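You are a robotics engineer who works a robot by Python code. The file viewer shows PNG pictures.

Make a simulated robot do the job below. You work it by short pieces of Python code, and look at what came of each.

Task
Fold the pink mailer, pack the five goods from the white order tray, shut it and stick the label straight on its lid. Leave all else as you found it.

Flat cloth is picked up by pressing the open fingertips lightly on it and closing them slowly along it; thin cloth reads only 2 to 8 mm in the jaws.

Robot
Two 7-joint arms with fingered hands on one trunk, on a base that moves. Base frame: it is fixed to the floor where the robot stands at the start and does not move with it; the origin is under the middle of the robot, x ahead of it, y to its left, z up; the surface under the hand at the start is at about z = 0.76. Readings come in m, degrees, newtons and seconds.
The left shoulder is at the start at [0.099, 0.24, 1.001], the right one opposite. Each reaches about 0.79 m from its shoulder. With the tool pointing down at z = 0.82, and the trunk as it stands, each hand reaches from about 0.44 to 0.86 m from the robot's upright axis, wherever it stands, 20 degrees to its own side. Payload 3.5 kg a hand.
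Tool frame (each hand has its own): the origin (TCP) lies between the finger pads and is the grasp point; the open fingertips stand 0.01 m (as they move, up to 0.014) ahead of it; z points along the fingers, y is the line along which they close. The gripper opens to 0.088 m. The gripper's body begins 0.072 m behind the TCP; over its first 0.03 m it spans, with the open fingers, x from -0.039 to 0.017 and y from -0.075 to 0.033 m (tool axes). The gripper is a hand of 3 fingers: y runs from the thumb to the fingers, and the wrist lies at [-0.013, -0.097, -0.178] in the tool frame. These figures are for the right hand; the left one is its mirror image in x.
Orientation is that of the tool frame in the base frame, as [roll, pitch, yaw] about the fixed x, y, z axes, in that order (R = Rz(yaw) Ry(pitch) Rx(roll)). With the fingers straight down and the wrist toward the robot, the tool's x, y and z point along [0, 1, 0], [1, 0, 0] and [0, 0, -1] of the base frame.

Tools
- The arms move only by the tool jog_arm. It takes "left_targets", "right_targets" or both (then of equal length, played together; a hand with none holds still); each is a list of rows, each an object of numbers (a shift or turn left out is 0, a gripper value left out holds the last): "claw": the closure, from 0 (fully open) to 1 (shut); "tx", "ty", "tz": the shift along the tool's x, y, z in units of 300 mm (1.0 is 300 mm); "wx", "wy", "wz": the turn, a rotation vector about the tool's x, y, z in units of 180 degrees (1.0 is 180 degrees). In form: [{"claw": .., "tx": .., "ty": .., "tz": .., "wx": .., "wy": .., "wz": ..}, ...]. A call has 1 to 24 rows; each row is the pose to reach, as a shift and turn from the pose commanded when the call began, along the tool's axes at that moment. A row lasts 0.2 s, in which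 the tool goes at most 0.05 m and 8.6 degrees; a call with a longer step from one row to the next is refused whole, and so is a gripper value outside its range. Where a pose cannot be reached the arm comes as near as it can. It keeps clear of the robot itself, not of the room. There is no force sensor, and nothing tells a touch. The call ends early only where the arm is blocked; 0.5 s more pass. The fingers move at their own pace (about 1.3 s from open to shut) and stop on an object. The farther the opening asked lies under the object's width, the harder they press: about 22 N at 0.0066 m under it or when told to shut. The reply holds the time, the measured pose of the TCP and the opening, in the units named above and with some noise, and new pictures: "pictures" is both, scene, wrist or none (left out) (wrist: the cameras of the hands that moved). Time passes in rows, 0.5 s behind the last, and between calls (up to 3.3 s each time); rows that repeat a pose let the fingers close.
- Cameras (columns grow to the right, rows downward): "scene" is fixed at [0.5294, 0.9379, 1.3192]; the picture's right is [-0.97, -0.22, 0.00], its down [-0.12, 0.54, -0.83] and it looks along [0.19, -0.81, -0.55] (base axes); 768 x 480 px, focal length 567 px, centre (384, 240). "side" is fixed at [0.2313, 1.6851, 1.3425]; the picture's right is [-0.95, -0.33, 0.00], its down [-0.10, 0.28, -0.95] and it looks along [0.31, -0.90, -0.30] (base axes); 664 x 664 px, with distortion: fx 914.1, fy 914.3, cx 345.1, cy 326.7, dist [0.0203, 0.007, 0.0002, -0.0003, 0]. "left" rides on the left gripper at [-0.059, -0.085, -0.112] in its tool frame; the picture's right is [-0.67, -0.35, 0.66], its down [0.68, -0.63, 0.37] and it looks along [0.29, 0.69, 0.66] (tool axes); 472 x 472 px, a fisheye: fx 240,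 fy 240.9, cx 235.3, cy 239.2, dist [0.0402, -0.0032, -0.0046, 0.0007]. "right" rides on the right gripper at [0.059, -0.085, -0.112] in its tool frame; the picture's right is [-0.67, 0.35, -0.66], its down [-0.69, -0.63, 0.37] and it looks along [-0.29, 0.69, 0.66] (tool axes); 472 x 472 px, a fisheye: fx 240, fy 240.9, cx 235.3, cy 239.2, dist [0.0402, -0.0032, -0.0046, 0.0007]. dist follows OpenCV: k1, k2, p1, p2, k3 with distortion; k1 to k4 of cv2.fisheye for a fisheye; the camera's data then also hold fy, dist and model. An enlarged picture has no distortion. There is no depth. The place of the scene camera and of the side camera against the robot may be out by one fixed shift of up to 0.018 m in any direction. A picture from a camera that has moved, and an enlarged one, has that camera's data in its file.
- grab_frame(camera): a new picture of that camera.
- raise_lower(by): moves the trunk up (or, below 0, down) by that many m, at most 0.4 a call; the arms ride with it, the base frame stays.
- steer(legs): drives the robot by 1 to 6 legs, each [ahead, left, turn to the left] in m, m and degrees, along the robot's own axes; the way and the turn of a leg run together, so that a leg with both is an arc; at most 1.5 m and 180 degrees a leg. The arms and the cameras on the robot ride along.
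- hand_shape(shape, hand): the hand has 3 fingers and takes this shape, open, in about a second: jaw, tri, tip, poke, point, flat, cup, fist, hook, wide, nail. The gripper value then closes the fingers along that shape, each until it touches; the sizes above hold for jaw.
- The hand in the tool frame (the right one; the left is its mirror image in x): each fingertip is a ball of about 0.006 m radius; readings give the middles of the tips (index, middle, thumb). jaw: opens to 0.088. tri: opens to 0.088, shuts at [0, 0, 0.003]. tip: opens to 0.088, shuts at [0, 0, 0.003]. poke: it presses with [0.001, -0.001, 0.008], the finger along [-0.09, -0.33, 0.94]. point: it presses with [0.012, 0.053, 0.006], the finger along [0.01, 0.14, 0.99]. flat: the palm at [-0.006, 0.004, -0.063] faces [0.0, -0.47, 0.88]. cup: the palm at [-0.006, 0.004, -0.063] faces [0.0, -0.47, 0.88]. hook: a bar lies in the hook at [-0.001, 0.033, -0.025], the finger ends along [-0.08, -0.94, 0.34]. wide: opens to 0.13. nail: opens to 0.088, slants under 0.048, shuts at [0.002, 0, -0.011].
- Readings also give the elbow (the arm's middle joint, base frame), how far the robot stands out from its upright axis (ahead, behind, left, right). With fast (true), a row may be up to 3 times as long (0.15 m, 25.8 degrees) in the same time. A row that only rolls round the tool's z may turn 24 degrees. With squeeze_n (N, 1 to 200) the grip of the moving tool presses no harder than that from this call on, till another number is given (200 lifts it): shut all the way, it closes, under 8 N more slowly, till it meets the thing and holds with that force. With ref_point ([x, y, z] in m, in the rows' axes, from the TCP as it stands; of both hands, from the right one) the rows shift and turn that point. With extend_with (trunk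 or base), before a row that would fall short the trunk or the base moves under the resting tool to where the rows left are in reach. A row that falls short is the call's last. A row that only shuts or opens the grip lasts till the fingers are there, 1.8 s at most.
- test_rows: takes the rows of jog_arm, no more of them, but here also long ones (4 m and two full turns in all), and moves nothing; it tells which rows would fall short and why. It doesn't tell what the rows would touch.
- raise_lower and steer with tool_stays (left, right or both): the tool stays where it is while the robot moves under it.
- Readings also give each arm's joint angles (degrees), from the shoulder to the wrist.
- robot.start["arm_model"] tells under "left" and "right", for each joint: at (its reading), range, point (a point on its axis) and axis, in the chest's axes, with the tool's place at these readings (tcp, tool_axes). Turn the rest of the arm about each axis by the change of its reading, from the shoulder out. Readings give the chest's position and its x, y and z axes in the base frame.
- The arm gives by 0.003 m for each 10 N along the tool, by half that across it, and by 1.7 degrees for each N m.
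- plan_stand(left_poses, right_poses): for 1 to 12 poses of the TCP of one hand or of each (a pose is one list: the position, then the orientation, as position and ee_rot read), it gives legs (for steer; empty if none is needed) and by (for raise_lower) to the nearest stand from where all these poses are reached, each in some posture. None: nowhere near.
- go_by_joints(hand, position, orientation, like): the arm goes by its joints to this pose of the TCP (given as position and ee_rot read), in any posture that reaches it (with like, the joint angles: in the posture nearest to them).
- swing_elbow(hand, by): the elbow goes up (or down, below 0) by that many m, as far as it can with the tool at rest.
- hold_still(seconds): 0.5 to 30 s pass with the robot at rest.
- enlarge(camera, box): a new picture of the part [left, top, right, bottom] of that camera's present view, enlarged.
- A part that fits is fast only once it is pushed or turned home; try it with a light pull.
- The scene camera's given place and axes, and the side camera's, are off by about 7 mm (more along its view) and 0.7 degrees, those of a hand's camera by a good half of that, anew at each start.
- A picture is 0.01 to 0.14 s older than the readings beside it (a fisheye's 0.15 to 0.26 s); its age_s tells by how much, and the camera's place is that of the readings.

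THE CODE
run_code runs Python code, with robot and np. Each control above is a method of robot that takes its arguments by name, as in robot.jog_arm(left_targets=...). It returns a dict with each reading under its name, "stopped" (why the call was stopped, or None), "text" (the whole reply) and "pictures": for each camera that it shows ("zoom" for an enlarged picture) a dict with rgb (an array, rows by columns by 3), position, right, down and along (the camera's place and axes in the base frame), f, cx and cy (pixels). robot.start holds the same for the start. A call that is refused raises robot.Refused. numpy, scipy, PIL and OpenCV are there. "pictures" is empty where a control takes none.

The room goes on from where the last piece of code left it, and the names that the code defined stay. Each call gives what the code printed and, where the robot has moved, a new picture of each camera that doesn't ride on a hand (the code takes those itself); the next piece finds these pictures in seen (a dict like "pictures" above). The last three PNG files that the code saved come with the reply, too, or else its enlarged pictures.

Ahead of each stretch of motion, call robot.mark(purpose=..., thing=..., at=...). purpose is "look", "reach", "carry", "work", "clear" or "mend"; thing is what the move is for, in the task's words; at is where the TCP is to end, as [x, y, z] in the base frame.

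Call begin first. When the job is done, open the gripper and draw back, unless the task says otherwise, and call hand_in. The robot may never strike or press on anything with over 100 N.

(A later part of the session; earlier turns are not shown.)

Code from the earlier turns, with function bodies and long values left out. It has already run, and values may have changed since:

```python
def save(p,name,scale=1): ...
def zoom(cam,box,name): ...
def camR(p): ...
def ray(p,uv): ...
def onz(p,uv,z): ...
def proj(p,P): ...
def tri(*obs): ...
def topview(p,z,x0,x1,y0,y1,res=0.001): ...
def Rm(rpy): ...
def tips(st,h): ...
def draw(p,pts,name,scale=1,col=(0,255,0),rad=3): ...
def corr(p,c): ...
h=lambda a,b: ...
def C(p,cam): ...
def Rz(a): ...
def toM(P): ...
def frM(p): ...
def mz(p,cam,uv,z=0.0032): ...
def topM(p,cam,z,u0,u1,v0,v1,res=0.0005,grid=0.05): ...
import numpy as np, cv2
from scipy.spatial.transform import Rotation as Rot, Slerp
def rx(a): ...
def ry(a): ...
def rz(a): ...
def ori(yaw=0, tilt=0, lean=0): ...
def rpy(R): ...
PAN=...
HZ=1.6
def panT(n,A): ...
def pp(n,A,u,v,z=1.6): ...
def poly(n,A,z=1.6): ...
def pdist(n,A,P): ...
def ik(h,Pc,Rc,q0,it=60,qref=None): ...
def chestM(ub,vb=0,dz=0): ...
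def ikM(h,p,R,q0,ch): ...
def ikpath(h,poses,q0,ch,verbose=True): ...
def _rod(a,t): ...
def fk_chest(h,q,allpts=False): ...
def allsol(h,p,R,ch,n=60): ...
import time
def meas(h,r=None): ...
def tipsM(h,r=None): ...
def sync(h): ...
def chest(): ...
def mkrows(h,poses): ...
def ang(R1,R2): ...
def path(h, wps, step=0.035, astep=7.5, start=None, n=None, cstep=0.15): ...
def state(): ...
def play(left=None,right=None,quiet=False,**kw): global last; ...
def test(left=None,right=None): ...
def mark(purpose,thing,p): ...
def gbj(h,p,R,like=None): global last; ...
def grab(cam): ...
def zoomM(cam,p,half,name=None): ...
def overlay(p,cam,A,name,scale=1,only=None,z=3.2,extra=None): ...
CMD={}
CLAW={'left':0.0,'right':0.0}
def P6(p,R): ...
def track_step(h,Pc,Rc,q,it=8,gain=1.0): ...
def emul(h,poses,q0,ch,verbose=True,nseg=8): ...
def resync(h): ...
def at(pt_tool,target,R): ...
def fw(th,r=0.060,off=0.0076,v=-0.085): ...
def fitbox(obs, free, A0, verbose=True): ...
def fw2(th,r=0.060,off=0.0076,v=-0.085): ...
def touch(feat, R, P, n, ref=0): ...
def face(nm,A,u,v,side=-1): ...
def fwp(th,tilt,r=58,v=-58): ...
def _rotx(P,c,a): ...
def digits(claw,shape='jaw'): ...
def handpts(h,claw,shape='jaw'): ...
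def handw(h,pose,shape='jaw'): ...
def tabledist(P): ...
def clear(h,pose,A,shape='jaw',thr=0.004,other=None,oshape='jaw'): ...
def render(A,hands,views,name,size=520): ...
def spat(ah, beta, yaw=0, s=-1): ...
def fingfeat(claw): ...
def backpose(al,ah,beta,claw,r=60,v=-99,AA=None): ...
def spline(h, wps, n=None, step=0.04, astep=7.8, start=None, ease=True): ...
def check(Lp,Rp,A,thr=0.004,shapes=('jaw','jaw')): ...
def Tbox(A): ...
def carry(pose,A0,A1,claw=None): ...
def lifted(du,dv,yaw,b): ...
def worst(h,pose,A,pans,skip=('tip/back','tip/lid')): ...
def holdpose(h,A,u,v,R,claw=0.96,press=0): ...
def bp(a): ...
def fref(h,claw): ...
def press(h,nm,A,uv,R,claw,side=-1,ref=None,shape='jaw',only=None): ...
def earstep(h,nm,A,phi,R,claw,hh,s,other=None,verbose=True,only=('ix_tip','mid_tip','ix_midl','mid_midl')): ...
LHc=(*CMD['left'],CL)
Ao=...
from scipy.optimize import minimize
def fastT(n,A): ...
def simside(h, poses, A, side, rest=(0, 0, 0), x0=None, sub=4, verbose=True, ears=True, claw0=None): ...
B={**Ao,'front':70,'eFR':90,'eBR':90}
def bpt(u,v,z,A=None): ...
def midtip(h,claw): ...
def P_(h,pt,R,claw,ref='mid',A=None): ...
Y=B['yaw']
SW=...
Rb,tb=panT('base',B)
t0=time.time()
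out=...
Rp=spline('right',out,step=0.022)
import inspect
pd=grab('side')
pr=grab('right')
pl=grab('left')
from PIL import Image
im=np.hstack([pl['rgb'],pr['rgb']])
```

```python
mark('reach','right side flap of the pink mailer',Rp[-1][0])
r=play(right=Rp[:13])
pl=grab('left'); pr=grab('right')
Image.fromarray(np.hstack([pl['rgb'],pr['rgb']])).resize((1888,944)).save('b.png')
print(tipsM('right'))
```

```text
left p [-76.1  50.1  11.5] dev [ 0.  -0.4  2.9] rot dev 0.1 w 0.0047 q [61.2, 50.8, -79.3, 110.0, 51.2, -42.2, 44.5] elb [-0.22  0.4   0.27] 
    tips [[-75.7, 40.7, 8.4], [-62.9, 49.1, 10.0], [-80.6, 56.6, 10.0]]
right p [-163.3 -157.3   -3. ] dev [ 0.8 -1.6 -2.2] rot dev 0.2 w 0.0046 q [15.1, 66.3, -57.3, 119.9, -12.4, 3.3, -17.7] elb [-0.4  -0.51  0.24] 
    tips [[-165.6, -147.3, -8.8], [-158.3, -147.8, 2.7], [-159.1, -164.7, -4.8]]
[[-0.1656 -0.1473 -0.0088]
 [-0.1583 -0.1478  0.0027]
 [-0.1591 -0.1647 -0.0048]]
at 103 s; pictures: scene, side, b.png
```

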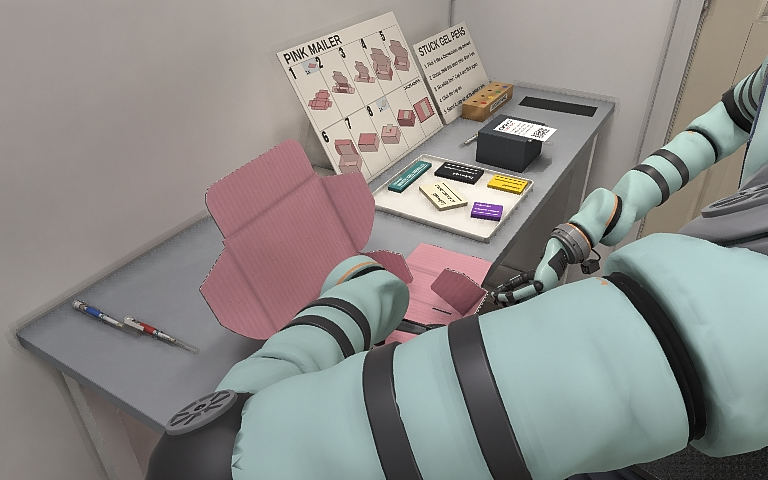

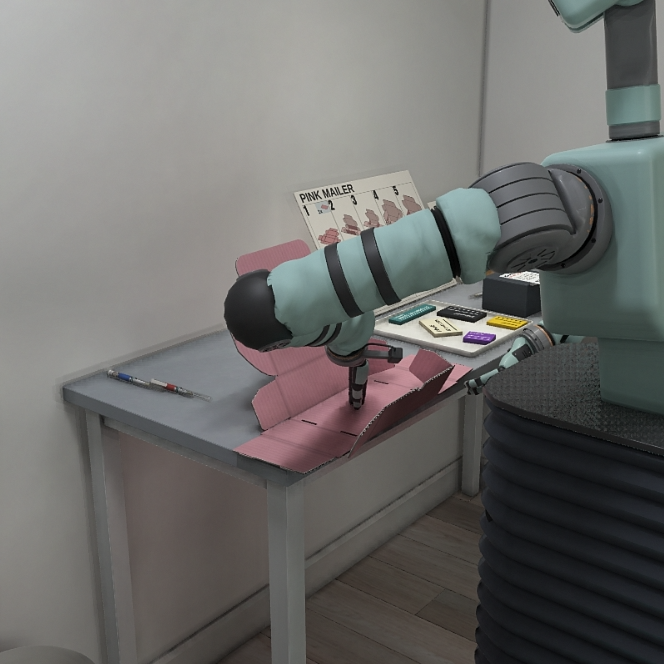

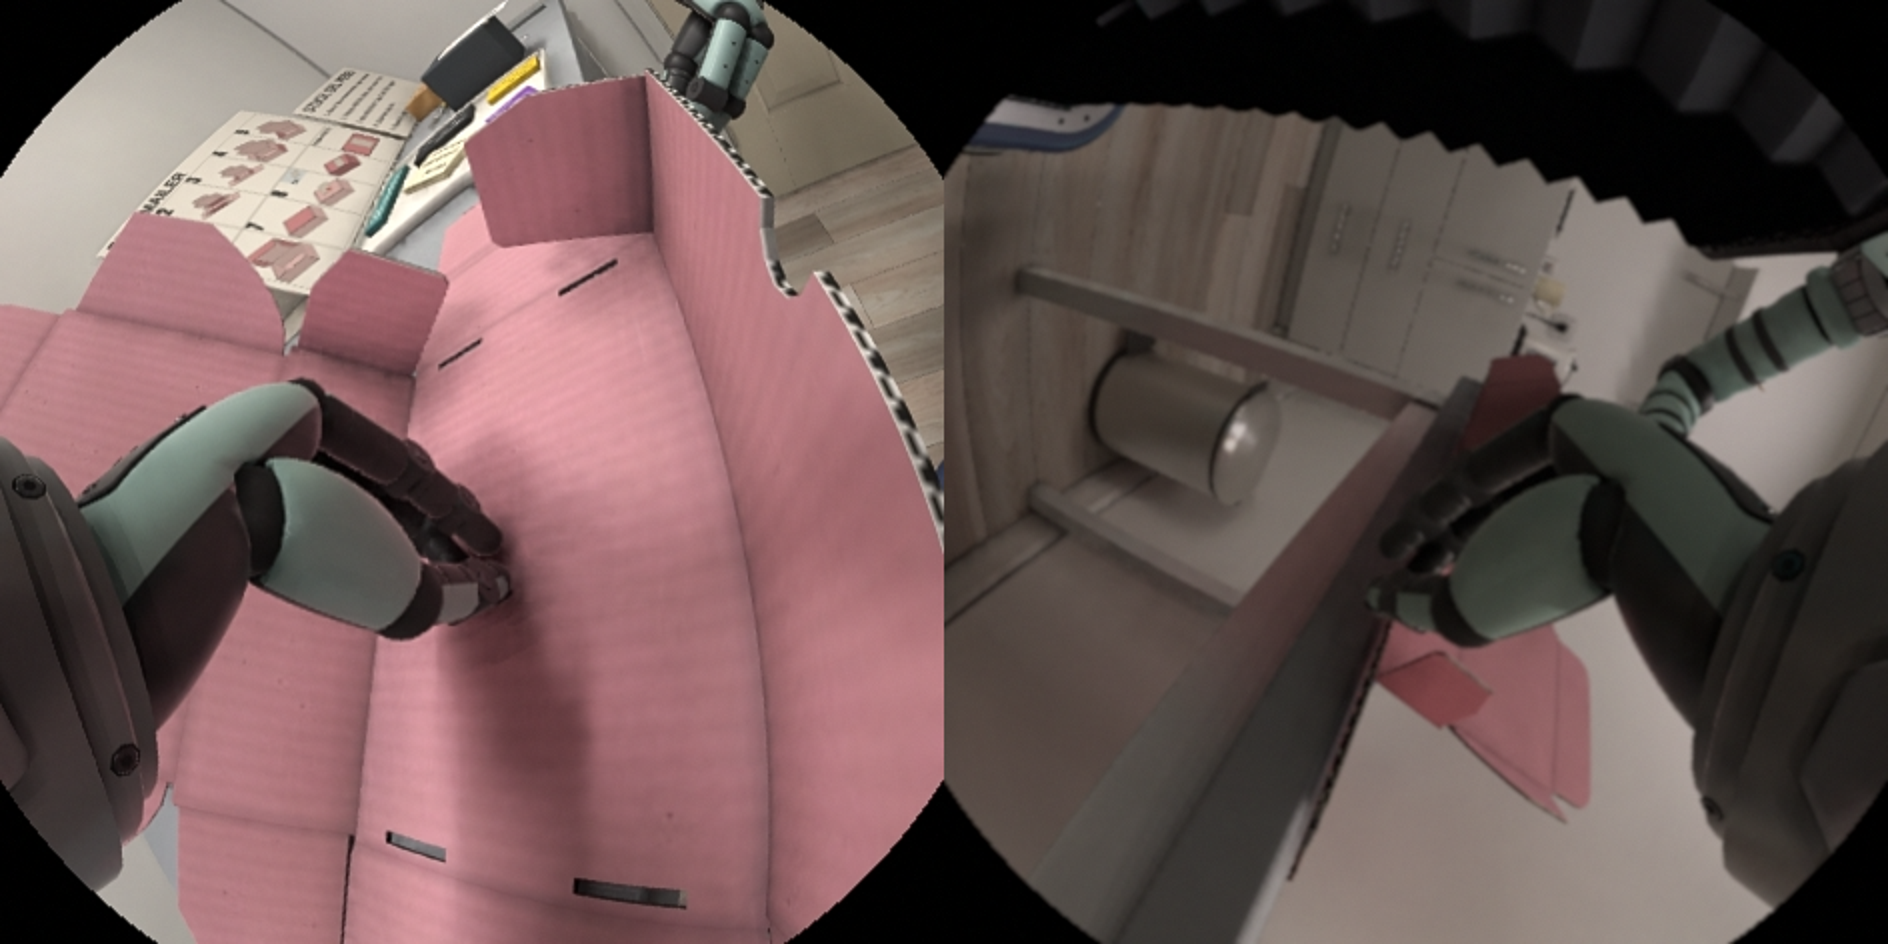

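```python
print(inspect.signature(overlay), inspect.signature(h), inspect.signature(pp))
obs=[(pl,'left',h(646,75),'front',(-70-69,-107.5,1.6)),(pl,'left',h(652,233),'front',(-70,-107.5,3.2)),(pl,'left',h(497,247),'eFR',(-72,-107.5-66,3.2))]
A=fitbox(obs,['front','eFR'],B)
overlay(pl,'left',A,'a.png',scale=2); overlay(pr,'right',A,'b.png',scale=2); overlay(seen['scene'],'scene',A,'c.png',scale=2)
```

```text
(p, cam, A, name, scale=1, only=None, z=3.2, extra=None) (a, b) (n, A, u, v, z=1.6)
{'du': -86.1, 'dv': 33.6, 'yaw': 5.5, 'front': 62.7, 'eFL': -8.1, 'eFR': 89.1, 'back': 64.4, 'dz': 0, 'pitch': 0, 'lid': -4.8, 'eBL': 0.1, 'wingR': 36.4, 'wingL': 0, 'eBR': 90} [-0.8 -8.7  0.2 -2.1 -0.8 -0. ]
at 103 s; pictures: a.png, b.png, c.png
```

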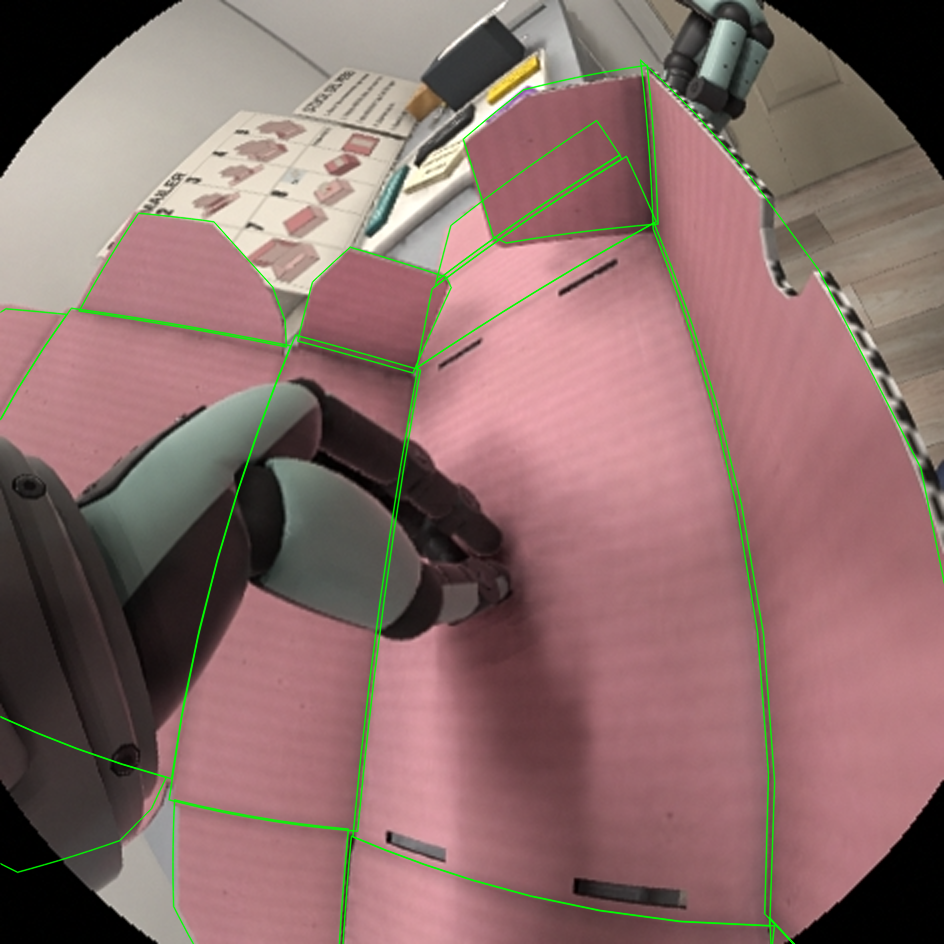

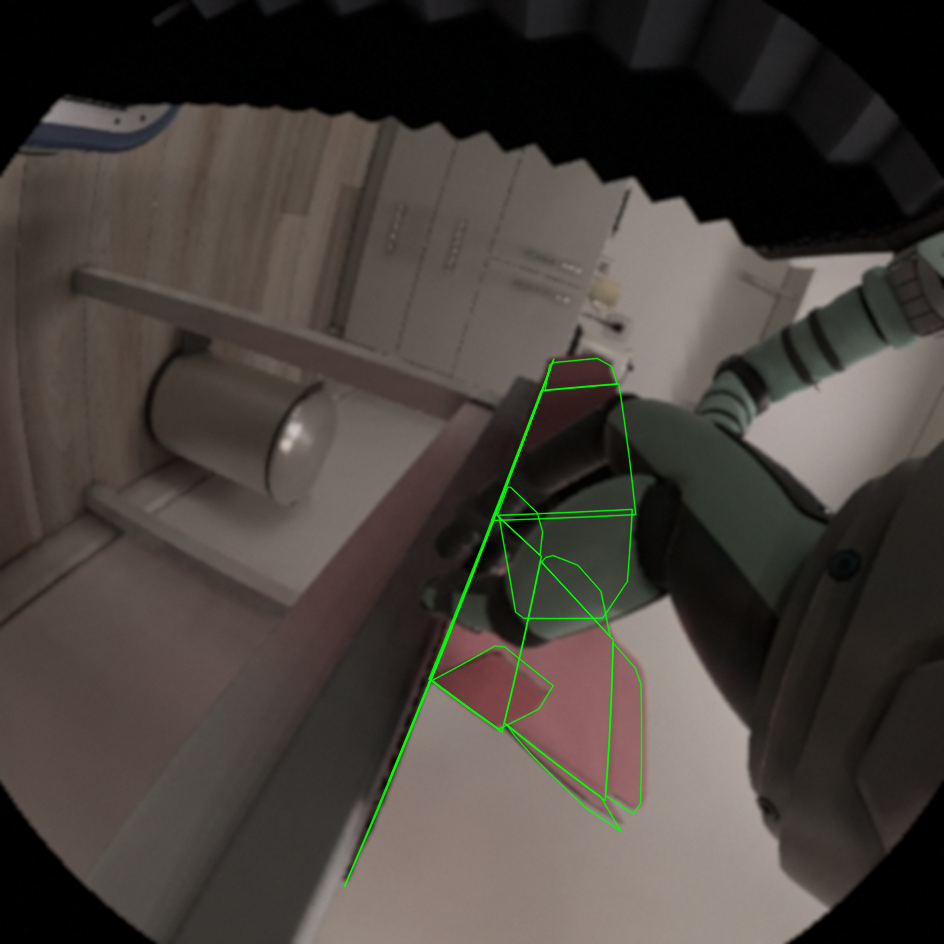

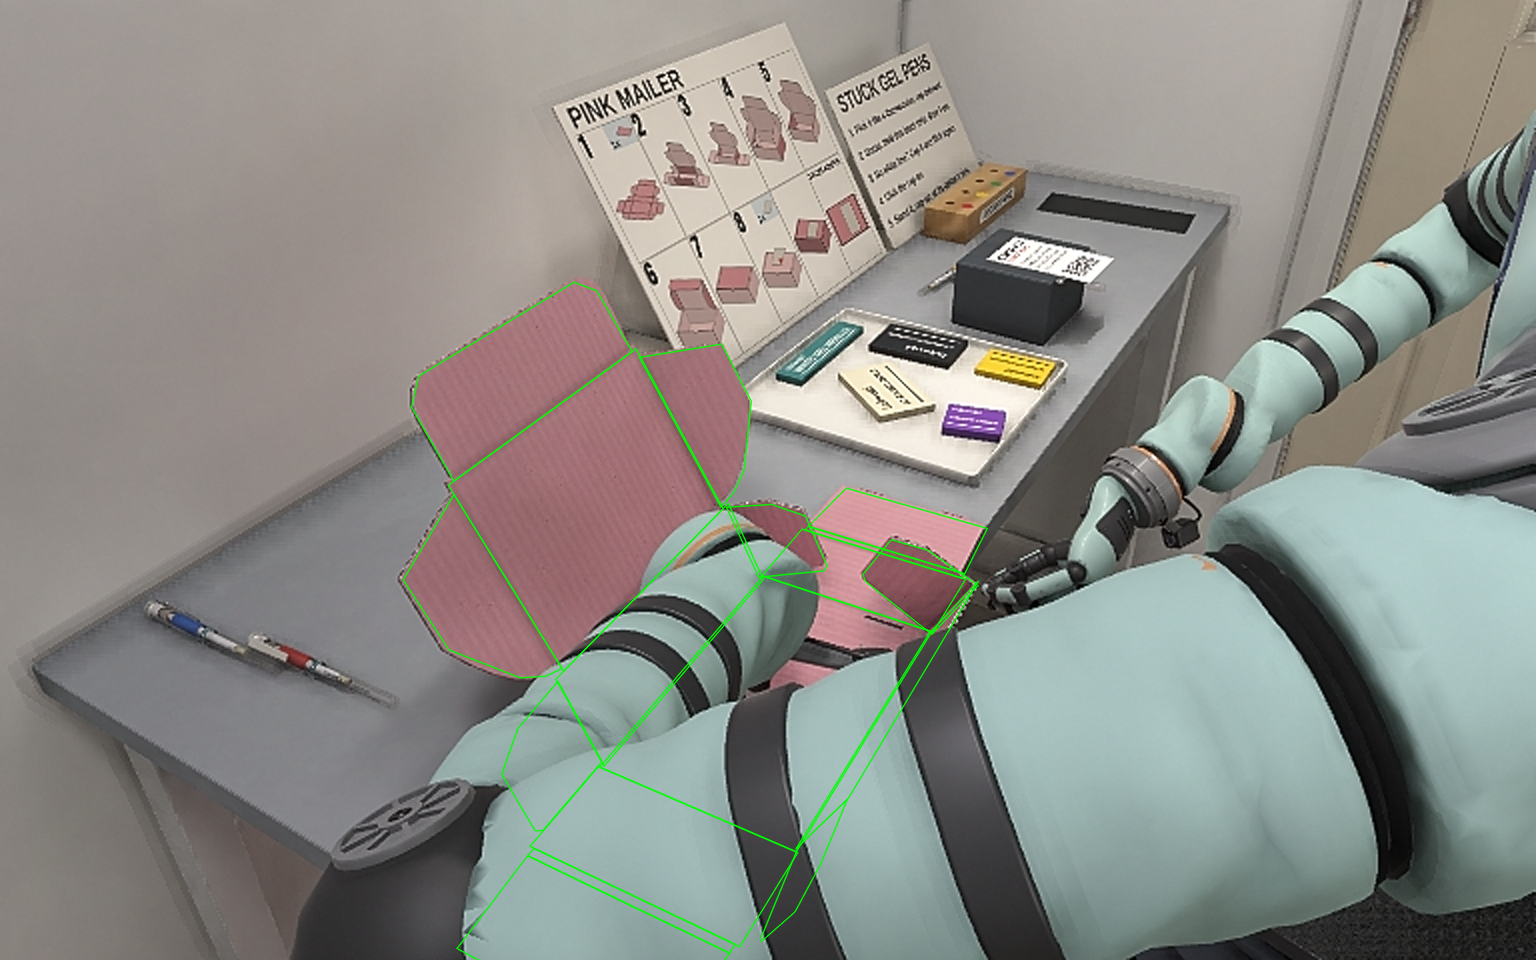

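```python
B.update(front=63,eFR=89)
Rq=spline('right',[Rp[13],Rp[14]]+SW[1:11],step=0.018,astep=7)
print(len(Rq))
o=simside('right',Rq,B,'R')
test(right=Rq)
```

```text
18
0 [0. 0. 0.] {} {}
1 [0. 0. 0.] {} {}
2 [10.  0.  0.] {'mid_midl/side': -0.0} {}
3 [29.  0.  0.] {'mid_midl/side': -0.1} {}
4 [46.  0.  0.] {'mid_midl/side': -0.1} {}
5 [58.  0.  0.] {'mid_midl/side': -0.1} {}
6 [67.  0.  0.] {'mid_midl/side': -0.1} {}
7 [74. -0.  0.] {'mid_midl/side': -0.1, 'mid_midl/spine': 0.1} {}
8 [80.  3.  0.] {'mid_midl/side': 0.3, 'mid_midl/spine': -0.1} {}
9 [82.  8.  4.] {'mid_tip/side': 0.2, 'mid_tip/spine': -0.0, 'mid_midl/roll': -0.1} {}
10 [84. 13.  7.] {'ix_tip/roll': -0.1} {}
11 [69. 36. 32.] {'th_tip/side': -0.0, 'th_tip/spine': -0.0, 'ix_tip/roll': -0.1} {}
12 [73. 32. 29.] {'th_tip/side': -0.0, 'th_tip/spine': -0.0, 'ix_tip/roll': -0.1} {}
13 [76. 34. 30.] {'th_tip/side': -0.0, 'th_tip/spine': 0.0, 'ix_tip/roll': -0.1} {}
14 [80. 35. 32.] {'th_tip/side': -0.0, 'ix_tip/roll': -0.1} {}
15 [83. 37. 33.] {'th_tip/side': -0.0, 'ix_tip/roll': -0.1} {}
16 [85. 27. 51.] {'th_tip/side': -0.2, 'ix_tip/roll': -0.2, 'ear/roll': -0.1} {}
17 [87. 14. 72.] {'th_tip/side': -0.4, 'ix_tip/roll': -0.4, 'ear/roll': 0.0} {}
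every row is in reach
right fingertips at the last pose, as now bent (base frame): [[0.607, 0.306, 0.839], [0.62, 0.301, 0.84], [0.608, 0.288, 0.833]]
at 103 s; pictures: scene, side
```

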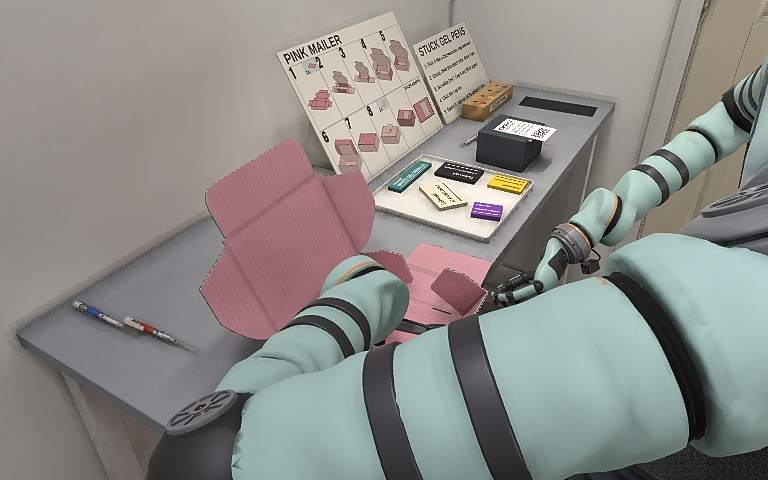

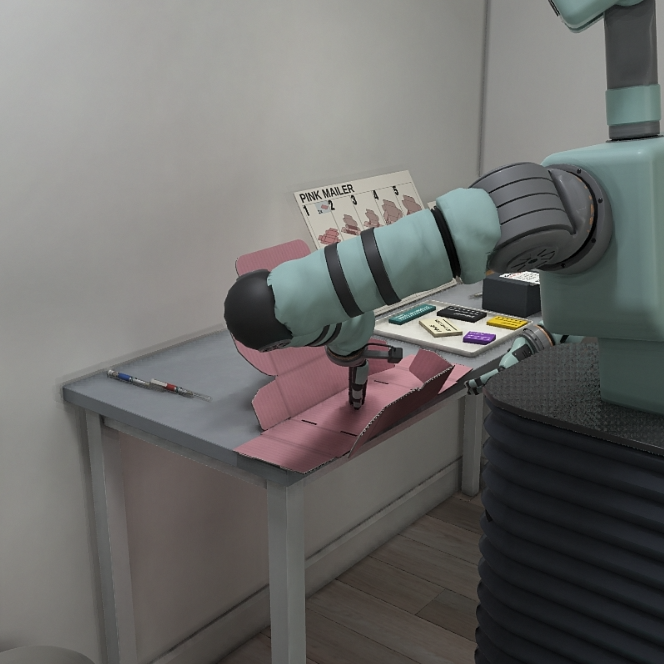

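```python
mark('work','right side wall of the pink mailer',Rq[8][0])
r=play(right=Rq[:9])
pl=grab('left'); pr=grab('right')
overlay(pl,'left',o[8],'a.png',scale=2); overlay(pr,'right',o[8],'b.png',scale=2)
```

```text
left p [-75.7  50.6  11.9] dev [0.4 0.1 3.3] rot dev 0.2 w 0.0048 q [61.2, 50.8, -79.2, 110.1, 51.0, -42.4, 44.5] elb [-0.23  0.4   0.28] 
    tips [[-75.3, 41.1, 8.8], [-62.6, 49.6, 10.4], [-79.4, 57.7, 8.8]]
right p [-127.8 -114.6   51.7] dev [ 1.2 -1.4 -0.5] rot dev 0.2 w 0.0054 q [43.8, 63.4, -73.8, 99.3, -17.7, 52.7, -7.8] elb [-0.3  -0.48  0.27] 
    tips [[-135.1, -105.4, 51.1], [-124.9, -106.1, 60.4], [-122.3, -118.5, 46.2]]
at 106 s; pictures: scene, side, a.png, b.png
```

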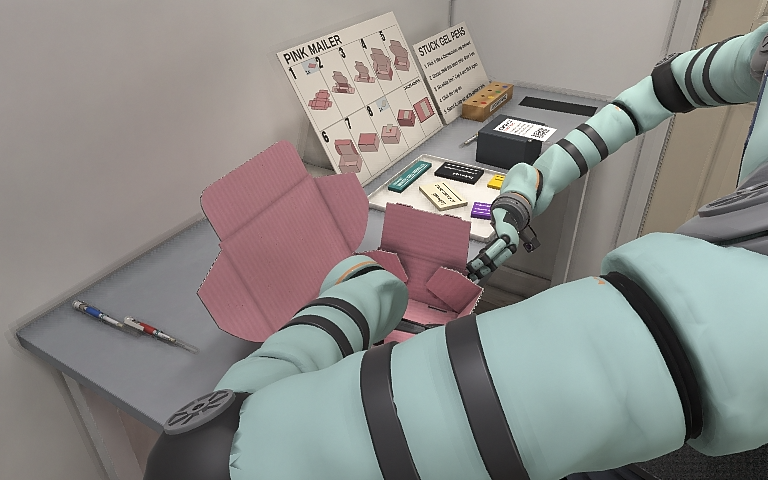

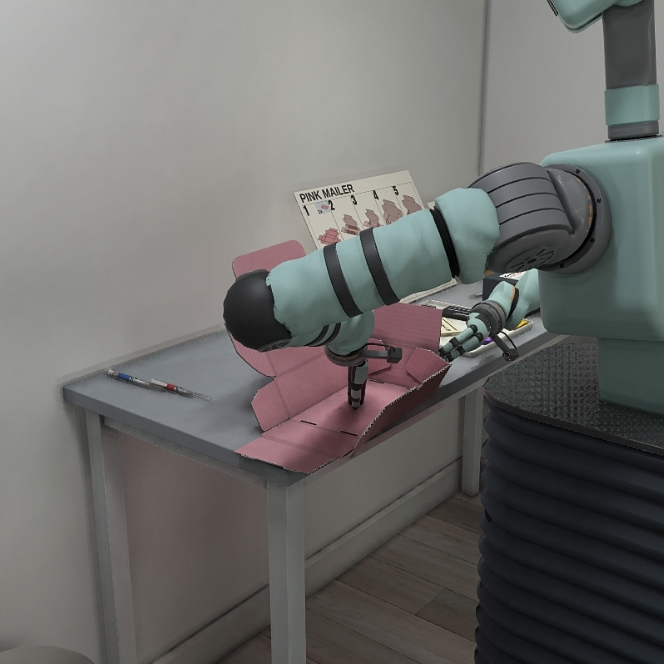

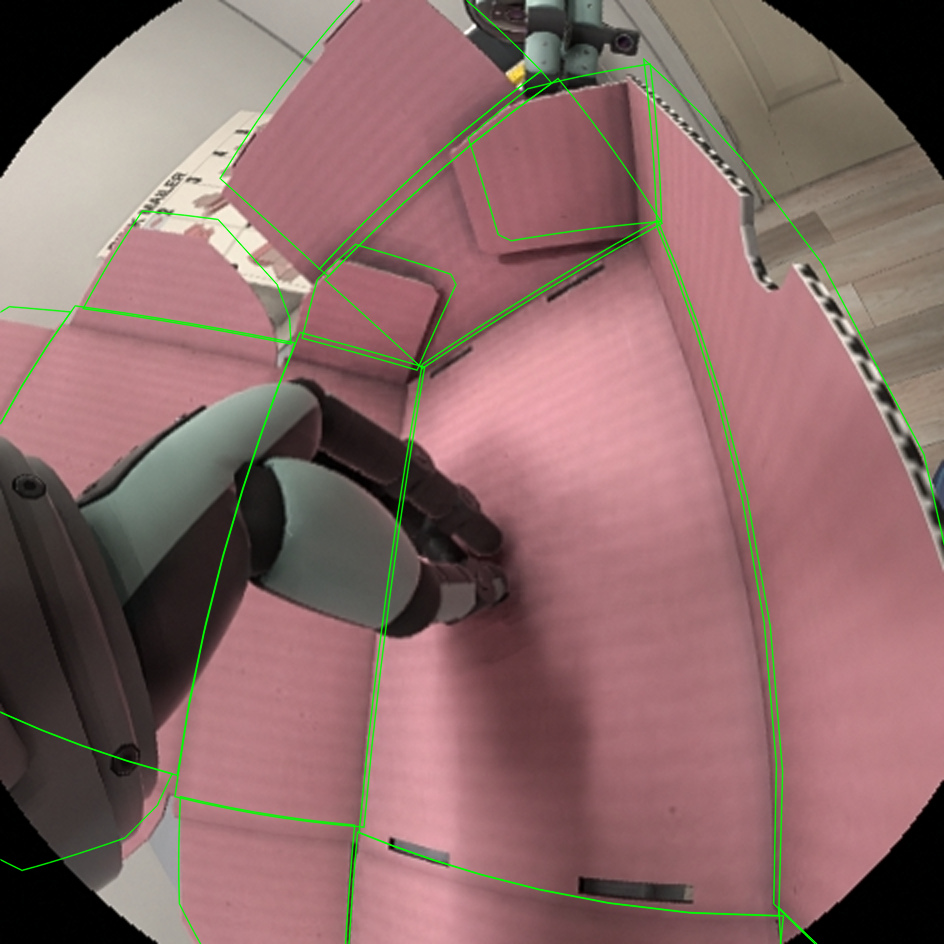

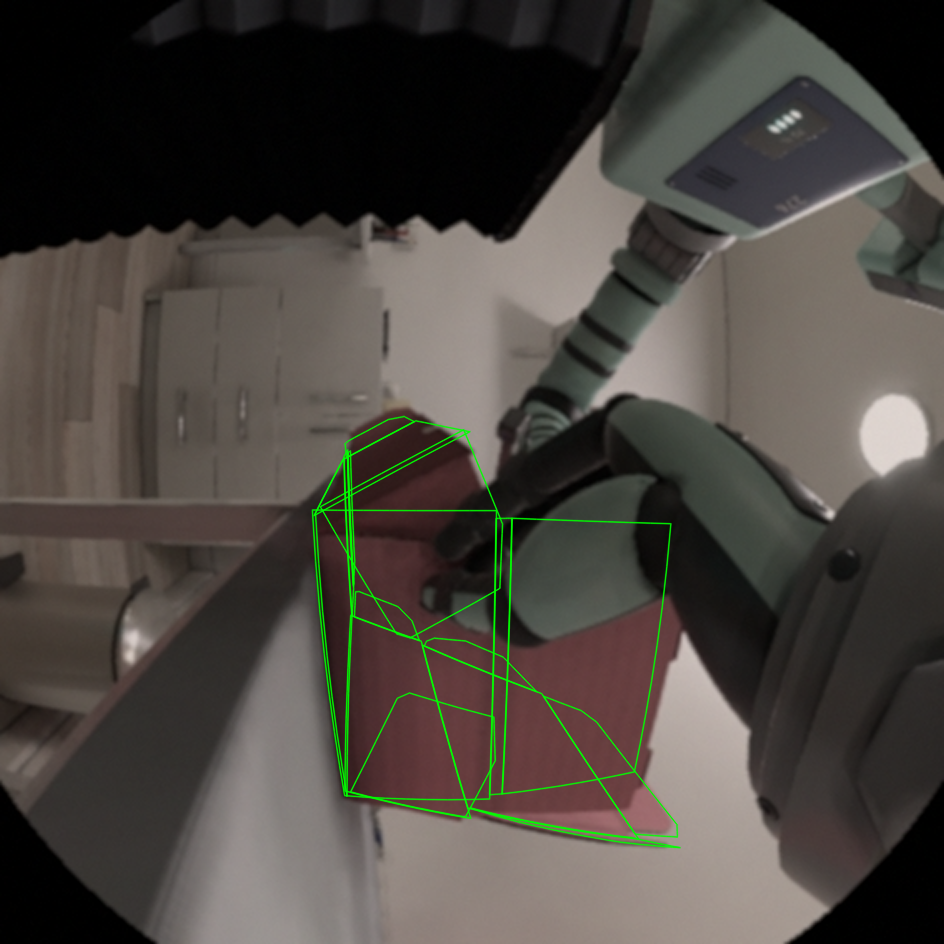

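```python
obs=[(pl,'left',h(580,885),'base',(-22.5,104.5,3.2)),(pl,'left',h(692,897),'base',(-51.5,104.5,3.2)),(pl,'left',h(390,844),'base',(51.5,104.5,3.2)),(pl,'left',h(448,859),'base',(22.5,104.5,3.2)),
(pl,'left',h(548,298),'base',(-22.5,-104.5,3.2)),(pl,'left',h(603,266),'base',(-51.5,-104.5,3.2)),(pl,'left',h(470,348),'base',(22.5,-104.5,3.2)),(pl,'left',h(431,375),'base',(51.5,-104.5,3.2))]
A=fitbox(obs,['du','dv','yaw'],o[8])
A2=fitbox(obs,['du','dv','yaw','dz','rollb'],o[8])
sc=seen['scene']
zoomM('scene',(-0.06,-0.08,0.06),110,'c.png')
overlay(pl,'left',A,'a.png',scale=2); overlay(pr,'right',A,'b.png',scale=2);overlay(sc,'scene',A,'c.png',scale=2)
```

```text
{'du': -81.4, 'dv': 38.5, 'yaw': 8.0, 'front': 63, 'eFL': -8.1, 'eFR': 89, 'back': 64.4, 'dz': 0, 'pitch': 0, 'lid': -4.8, 'eBL': 0.1, 'wingR': 36.4, 'wingL': 0, 'eBR': 90, 'sideR': np.float64(79.5533011099086), 'spineR': np.float64(2.8395661413264097), 'rollR': np.float64(0.0)} [-0.7  0.9  0.4 -0.7 -1.   0.5 -0.1  1.4 -0.9 -0.6 -0.6 -1.8  0.4 -1.2 -0.8 -0.8]
{'du': -81.0, 'dv': 38.6, 'yaw': 7.9, 'front': 63, 'eFL': -8.1, 'eFR': 89, 'back': 64.4, 'dz': -1.3, 'pitch': 0, 'lid': -4.8, 'eBL': 0.1, 'wingR': 36.4, 'wingL': 0, 'eBR': 90, 'sideR': np.float64(79.5533011099086), 'spineR': np.float64(2.8395661413264097), 'rollR': np.float64(0.0), 'rollb': -0.0} [-0.6  0.5 -0.3 -1.1 -0.1  0.1  0.6  1.  -0.3  0.4 -0.  -0.6  1.  -0.4 -0.1 -0.1]
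at 106 s; pictures: a.png, b.png, c.png
```

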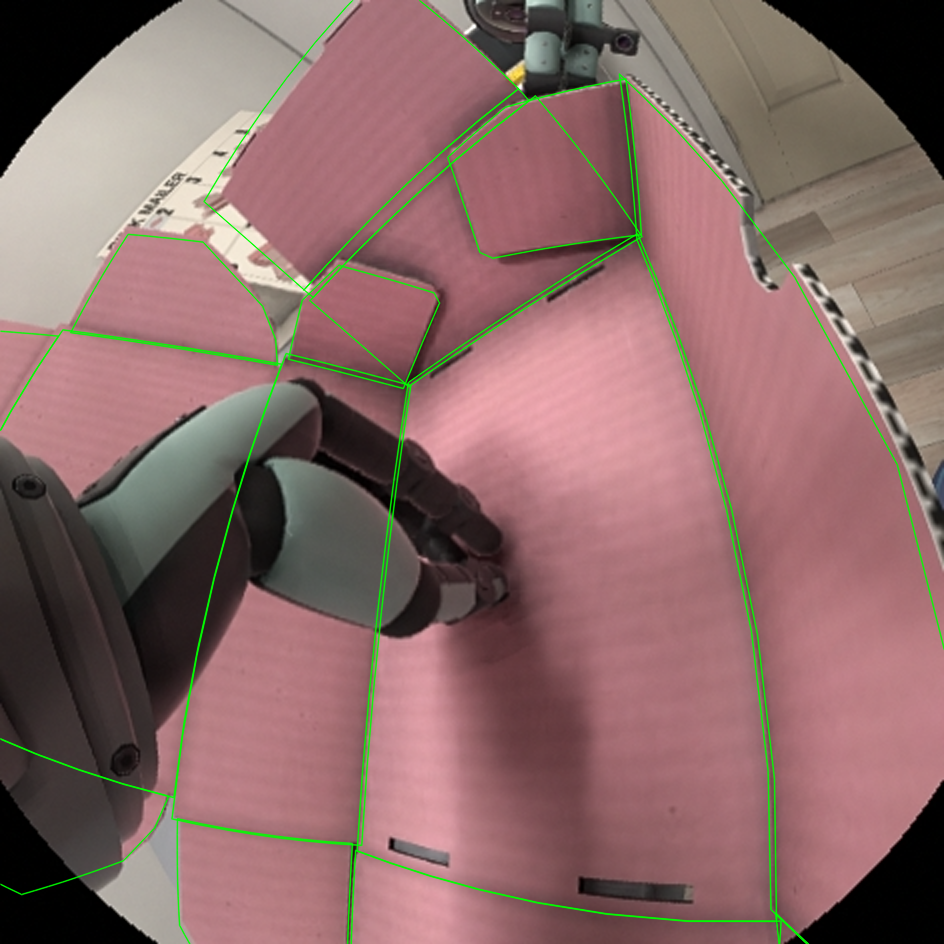

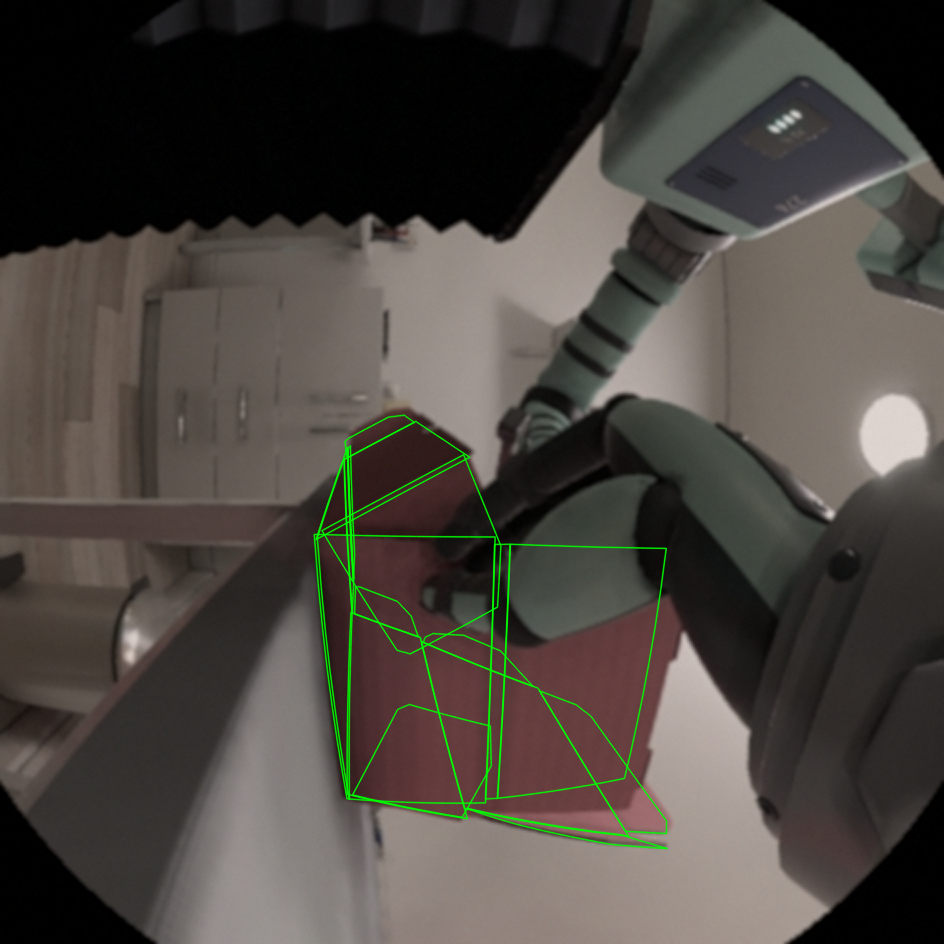

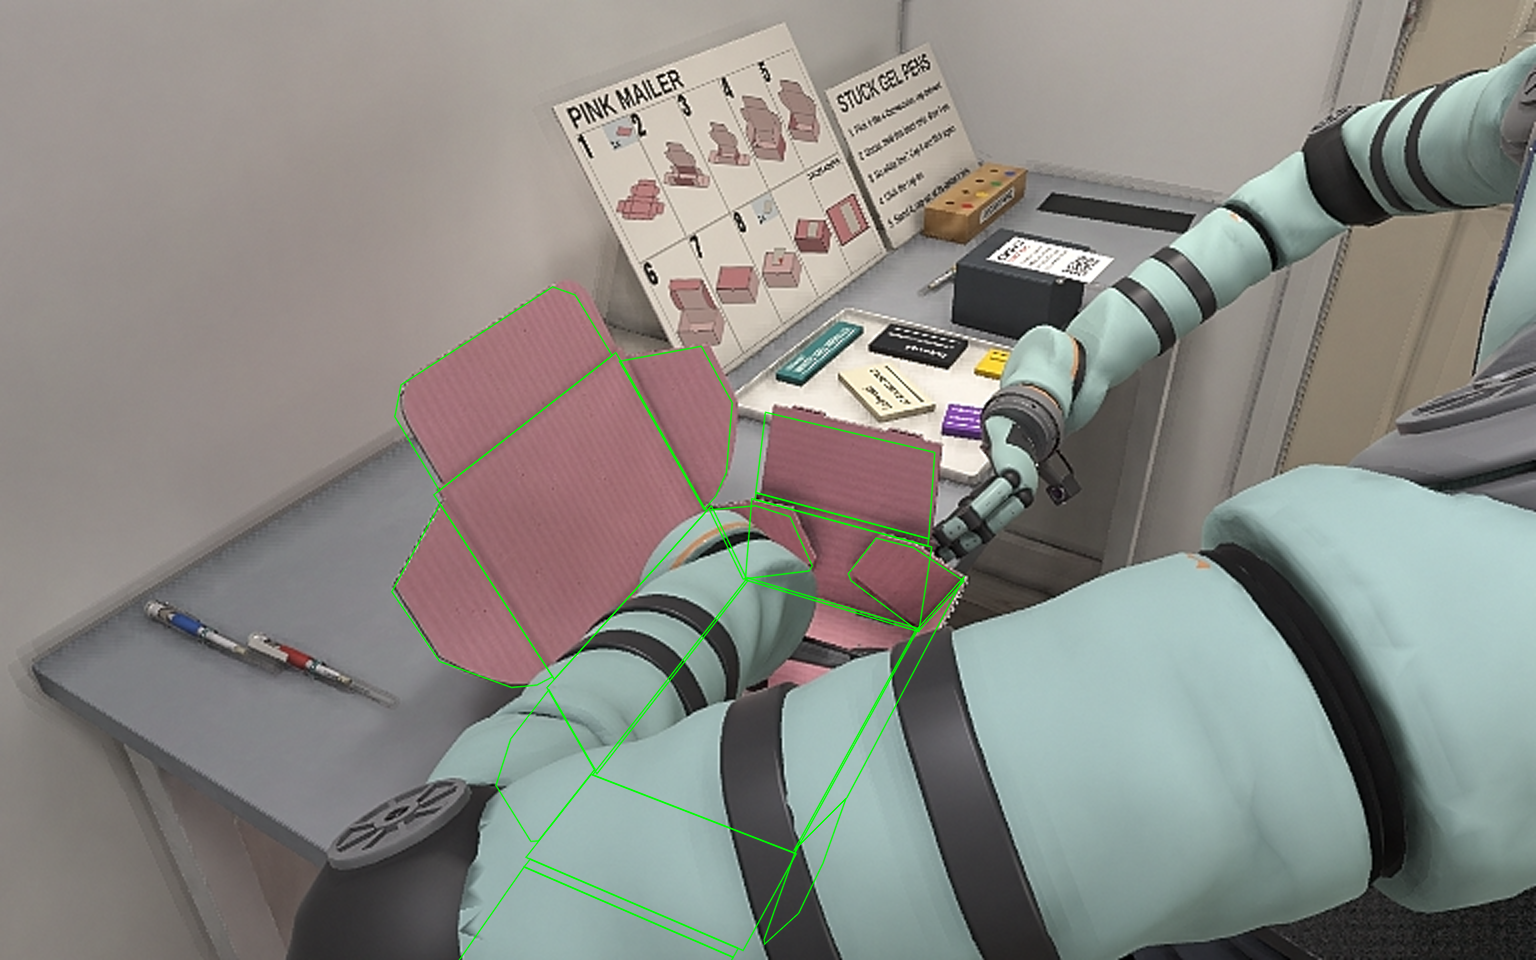

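```python
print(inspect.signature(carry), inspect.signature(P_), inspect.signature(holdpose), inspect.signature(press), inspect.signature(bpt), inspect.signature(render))
B0=dict(B); B.update(du=-81.2,dv=38.5,yaw=8.0,sideR=77,spineR=0,rollR=0)
def carry2(ps,A0,A1):
    R0,t0=panT('base',A0); R1,t1=panT('base',A1); D=R1@R0.T
    return ((D@(ps[0]*1000-t0)+t1)/1000,D@ps[1],ps[2])
def loc(p,A=None):
    R0,t0=panT('base',A or B); return (np.array(p)*1000-t0)@R0
SW2=[carry2(p,B0,B) for p in SW]
Rq=spline('right',SW2[7:11],step=0.018,astep=7)
o=simside('right',Rq,B,'R',x0=(77,0,0))
for p in Rq: print(np.round(loc(p[0])),round(p[2],2))
check(None,Rq,o)
test(right=Rq)
```

```text
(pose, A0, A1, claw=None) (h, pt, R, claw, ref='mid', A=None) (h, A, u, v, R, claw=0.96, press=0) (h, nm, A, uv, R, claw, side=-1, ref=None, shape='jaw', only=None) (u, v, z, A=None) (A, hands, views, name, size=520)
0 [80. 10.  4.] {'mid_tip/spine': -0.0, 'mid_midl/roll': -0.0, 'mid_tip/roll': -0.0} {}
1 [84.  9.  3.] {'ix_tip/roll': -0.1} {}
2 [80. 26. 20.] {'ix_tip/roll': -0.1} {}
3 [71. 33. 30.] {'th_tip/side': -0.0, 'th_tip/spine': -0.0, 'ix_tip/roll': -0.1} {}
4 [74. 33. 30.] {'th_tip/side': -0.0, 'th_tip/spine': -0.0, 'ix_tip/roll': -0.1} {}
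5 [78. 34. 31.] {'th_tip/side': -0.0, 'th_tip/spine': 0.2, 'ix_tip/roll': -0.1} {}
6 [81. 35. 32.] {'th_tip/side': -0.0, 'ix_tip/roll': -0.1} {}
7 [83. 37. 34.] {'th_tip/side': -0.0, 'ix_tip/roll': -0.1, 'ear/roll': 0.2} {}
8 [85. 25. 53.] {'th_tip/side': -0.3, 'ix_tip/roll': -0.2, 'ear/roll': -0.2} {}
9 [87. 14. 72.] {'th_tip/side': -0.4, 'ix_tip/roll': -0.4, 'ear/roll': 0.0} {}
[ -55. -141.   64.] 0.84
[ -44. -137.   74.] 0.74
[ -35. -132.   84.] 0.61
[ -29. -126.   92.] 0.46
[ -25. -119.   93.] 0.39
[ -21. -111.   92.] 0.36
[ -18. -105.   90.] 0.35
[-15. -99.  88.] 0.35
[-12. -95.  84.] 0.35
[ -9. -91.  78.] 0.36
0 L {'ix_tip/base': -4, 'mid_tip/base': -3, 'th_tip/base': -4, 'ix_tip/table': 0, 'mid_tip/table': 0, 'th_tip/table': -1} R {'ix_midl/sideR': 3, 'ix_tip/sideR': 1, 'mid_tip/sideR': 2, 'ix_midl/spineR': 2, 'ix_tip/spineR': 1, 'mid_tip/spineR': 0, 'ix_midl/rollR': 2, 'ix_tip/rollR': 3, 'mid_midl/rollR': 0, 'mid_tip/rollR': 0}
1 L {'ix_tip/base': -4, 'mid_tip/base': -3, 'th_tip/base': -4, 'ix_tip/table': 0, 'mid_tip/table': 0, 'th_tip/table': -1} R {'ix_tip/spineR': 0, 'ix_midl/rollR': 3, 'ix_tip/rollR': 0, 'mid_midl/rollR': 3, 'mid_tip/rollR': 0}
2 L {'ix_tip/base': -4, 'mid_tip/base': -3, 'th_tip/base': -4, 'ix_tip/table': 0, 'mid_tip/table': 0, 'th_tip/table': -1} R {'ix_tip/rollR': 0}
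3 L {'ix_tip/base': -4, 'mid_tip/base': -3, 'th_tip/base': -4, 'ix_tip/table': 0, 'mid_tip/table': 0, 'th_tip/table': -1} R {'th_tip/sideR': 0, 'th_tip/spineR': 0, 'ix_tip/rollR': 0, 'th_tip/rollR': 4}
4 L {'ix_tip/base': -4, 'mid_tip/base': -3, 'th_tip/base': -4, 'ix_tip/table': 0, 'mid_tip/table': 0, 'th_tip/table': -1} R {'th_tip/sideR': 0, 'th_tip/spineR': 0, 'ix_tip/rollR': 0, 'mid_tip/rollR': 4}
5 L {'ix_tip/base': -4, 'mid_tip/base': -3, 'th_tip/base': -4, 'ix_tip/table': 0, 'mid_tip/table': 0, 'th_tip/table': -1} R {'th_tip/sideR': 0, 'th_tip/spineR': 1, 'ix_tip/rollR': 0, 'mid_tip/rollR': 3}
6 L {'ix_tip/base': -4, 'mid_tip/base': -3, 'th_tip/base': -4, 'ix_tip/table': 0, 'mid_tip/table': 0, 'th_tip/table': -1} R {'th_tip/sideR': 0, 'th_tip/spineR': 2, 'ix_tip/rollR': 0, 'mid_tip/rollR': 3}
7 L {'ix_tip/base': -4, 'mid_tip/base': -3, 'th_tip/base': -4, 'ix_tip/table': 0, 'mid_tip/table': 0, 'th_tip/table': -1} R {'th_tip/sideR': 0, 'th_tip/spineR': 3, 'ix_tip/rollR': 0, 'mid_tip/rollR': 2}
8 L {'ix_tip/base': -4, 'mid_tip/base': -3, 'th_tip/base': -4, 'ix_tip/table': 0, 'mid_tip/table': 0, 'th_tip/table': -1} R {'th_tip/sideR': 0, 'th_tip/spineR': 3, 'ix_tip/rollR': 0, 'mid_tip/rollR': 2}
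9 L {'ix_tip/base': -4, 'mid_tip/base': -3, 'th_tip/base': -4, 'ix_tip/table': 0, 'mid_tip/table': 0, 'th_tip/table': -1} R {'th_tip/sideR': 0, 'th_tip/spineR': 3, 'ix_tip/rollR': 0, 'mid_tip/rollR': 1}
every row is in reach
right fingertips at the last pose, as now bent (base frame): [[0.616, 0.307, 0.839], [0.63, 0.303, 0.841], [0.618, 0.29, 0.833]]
at 106 s; pictures: scene, side
```

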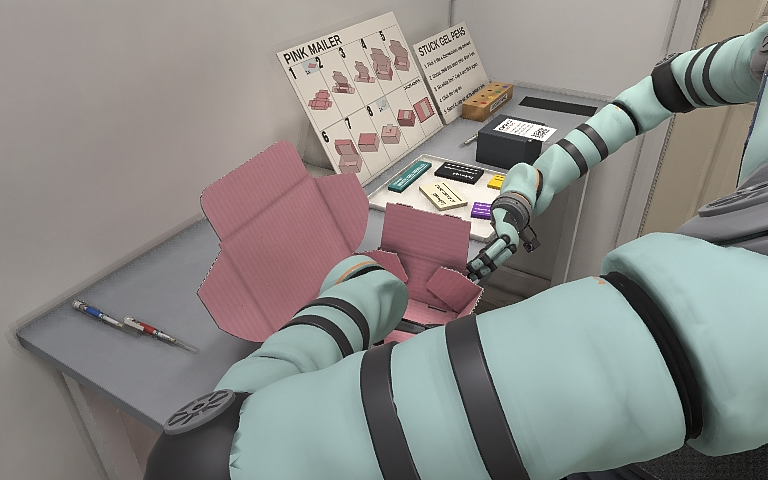

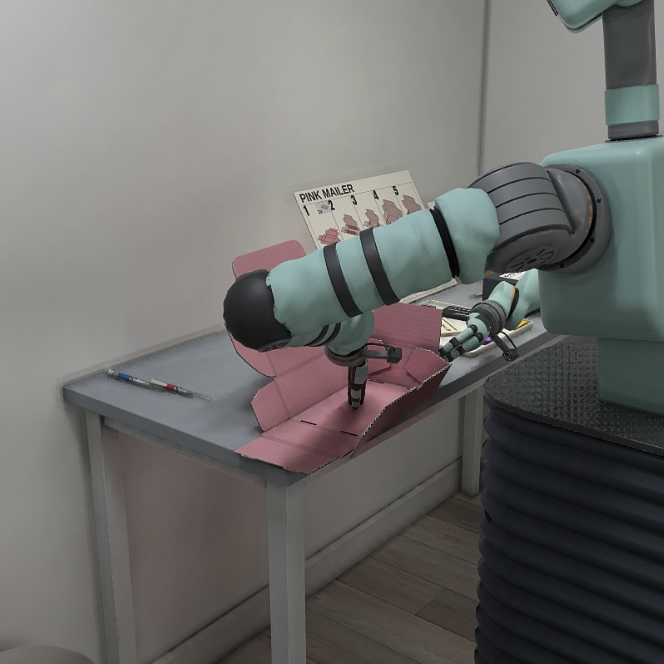

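```python
mark('work','right inner flap of the pink mailer',Rq[-1][0])
l0=(CMD['left'][0]-np.array([0,0,0.0025]),CMD['left'][1],CLAW['left'])
r=play(left=[l0]*len(Rq),right=Rq)
pl=grab('left'); pr=grab('right')
overlay(pl,'left',o[-1],'a.png',scale=2); overlay(pr,'right',o[-1],'b.png',scale=2)
```

```text
left p [-75.5  51.1  12.3] dev [0.6 0.6 6.2] rot dev 0.2 w 0.0027 q [61.3, 50.8, -79.2, 110.0, 51.1, -42.4, 44.4] elb [-0.23  0.4   0.28] 
    tips [[-75.1, 41.6, 9.2], [-62.4, 50.1, 10.8], [-79.9, 56.7, 9.2]]
right p [-75.4 -54.   78.4] dev [ 1.8 -0.9 -0.1] rot dev 0.3 w 0.0586 q [78.3, 54.9, -97.2, 95.1, -14.5, 37.3, 53.2] elb [-0.2  -0.41  0.35] 
    tips [[-86.9, -19.9, 93.3], [-72.0, -21.7, 92.8], [-70.0, -84.2, 60.5]]
at 108 s; pictures: scene, side, a.png, b.png
```

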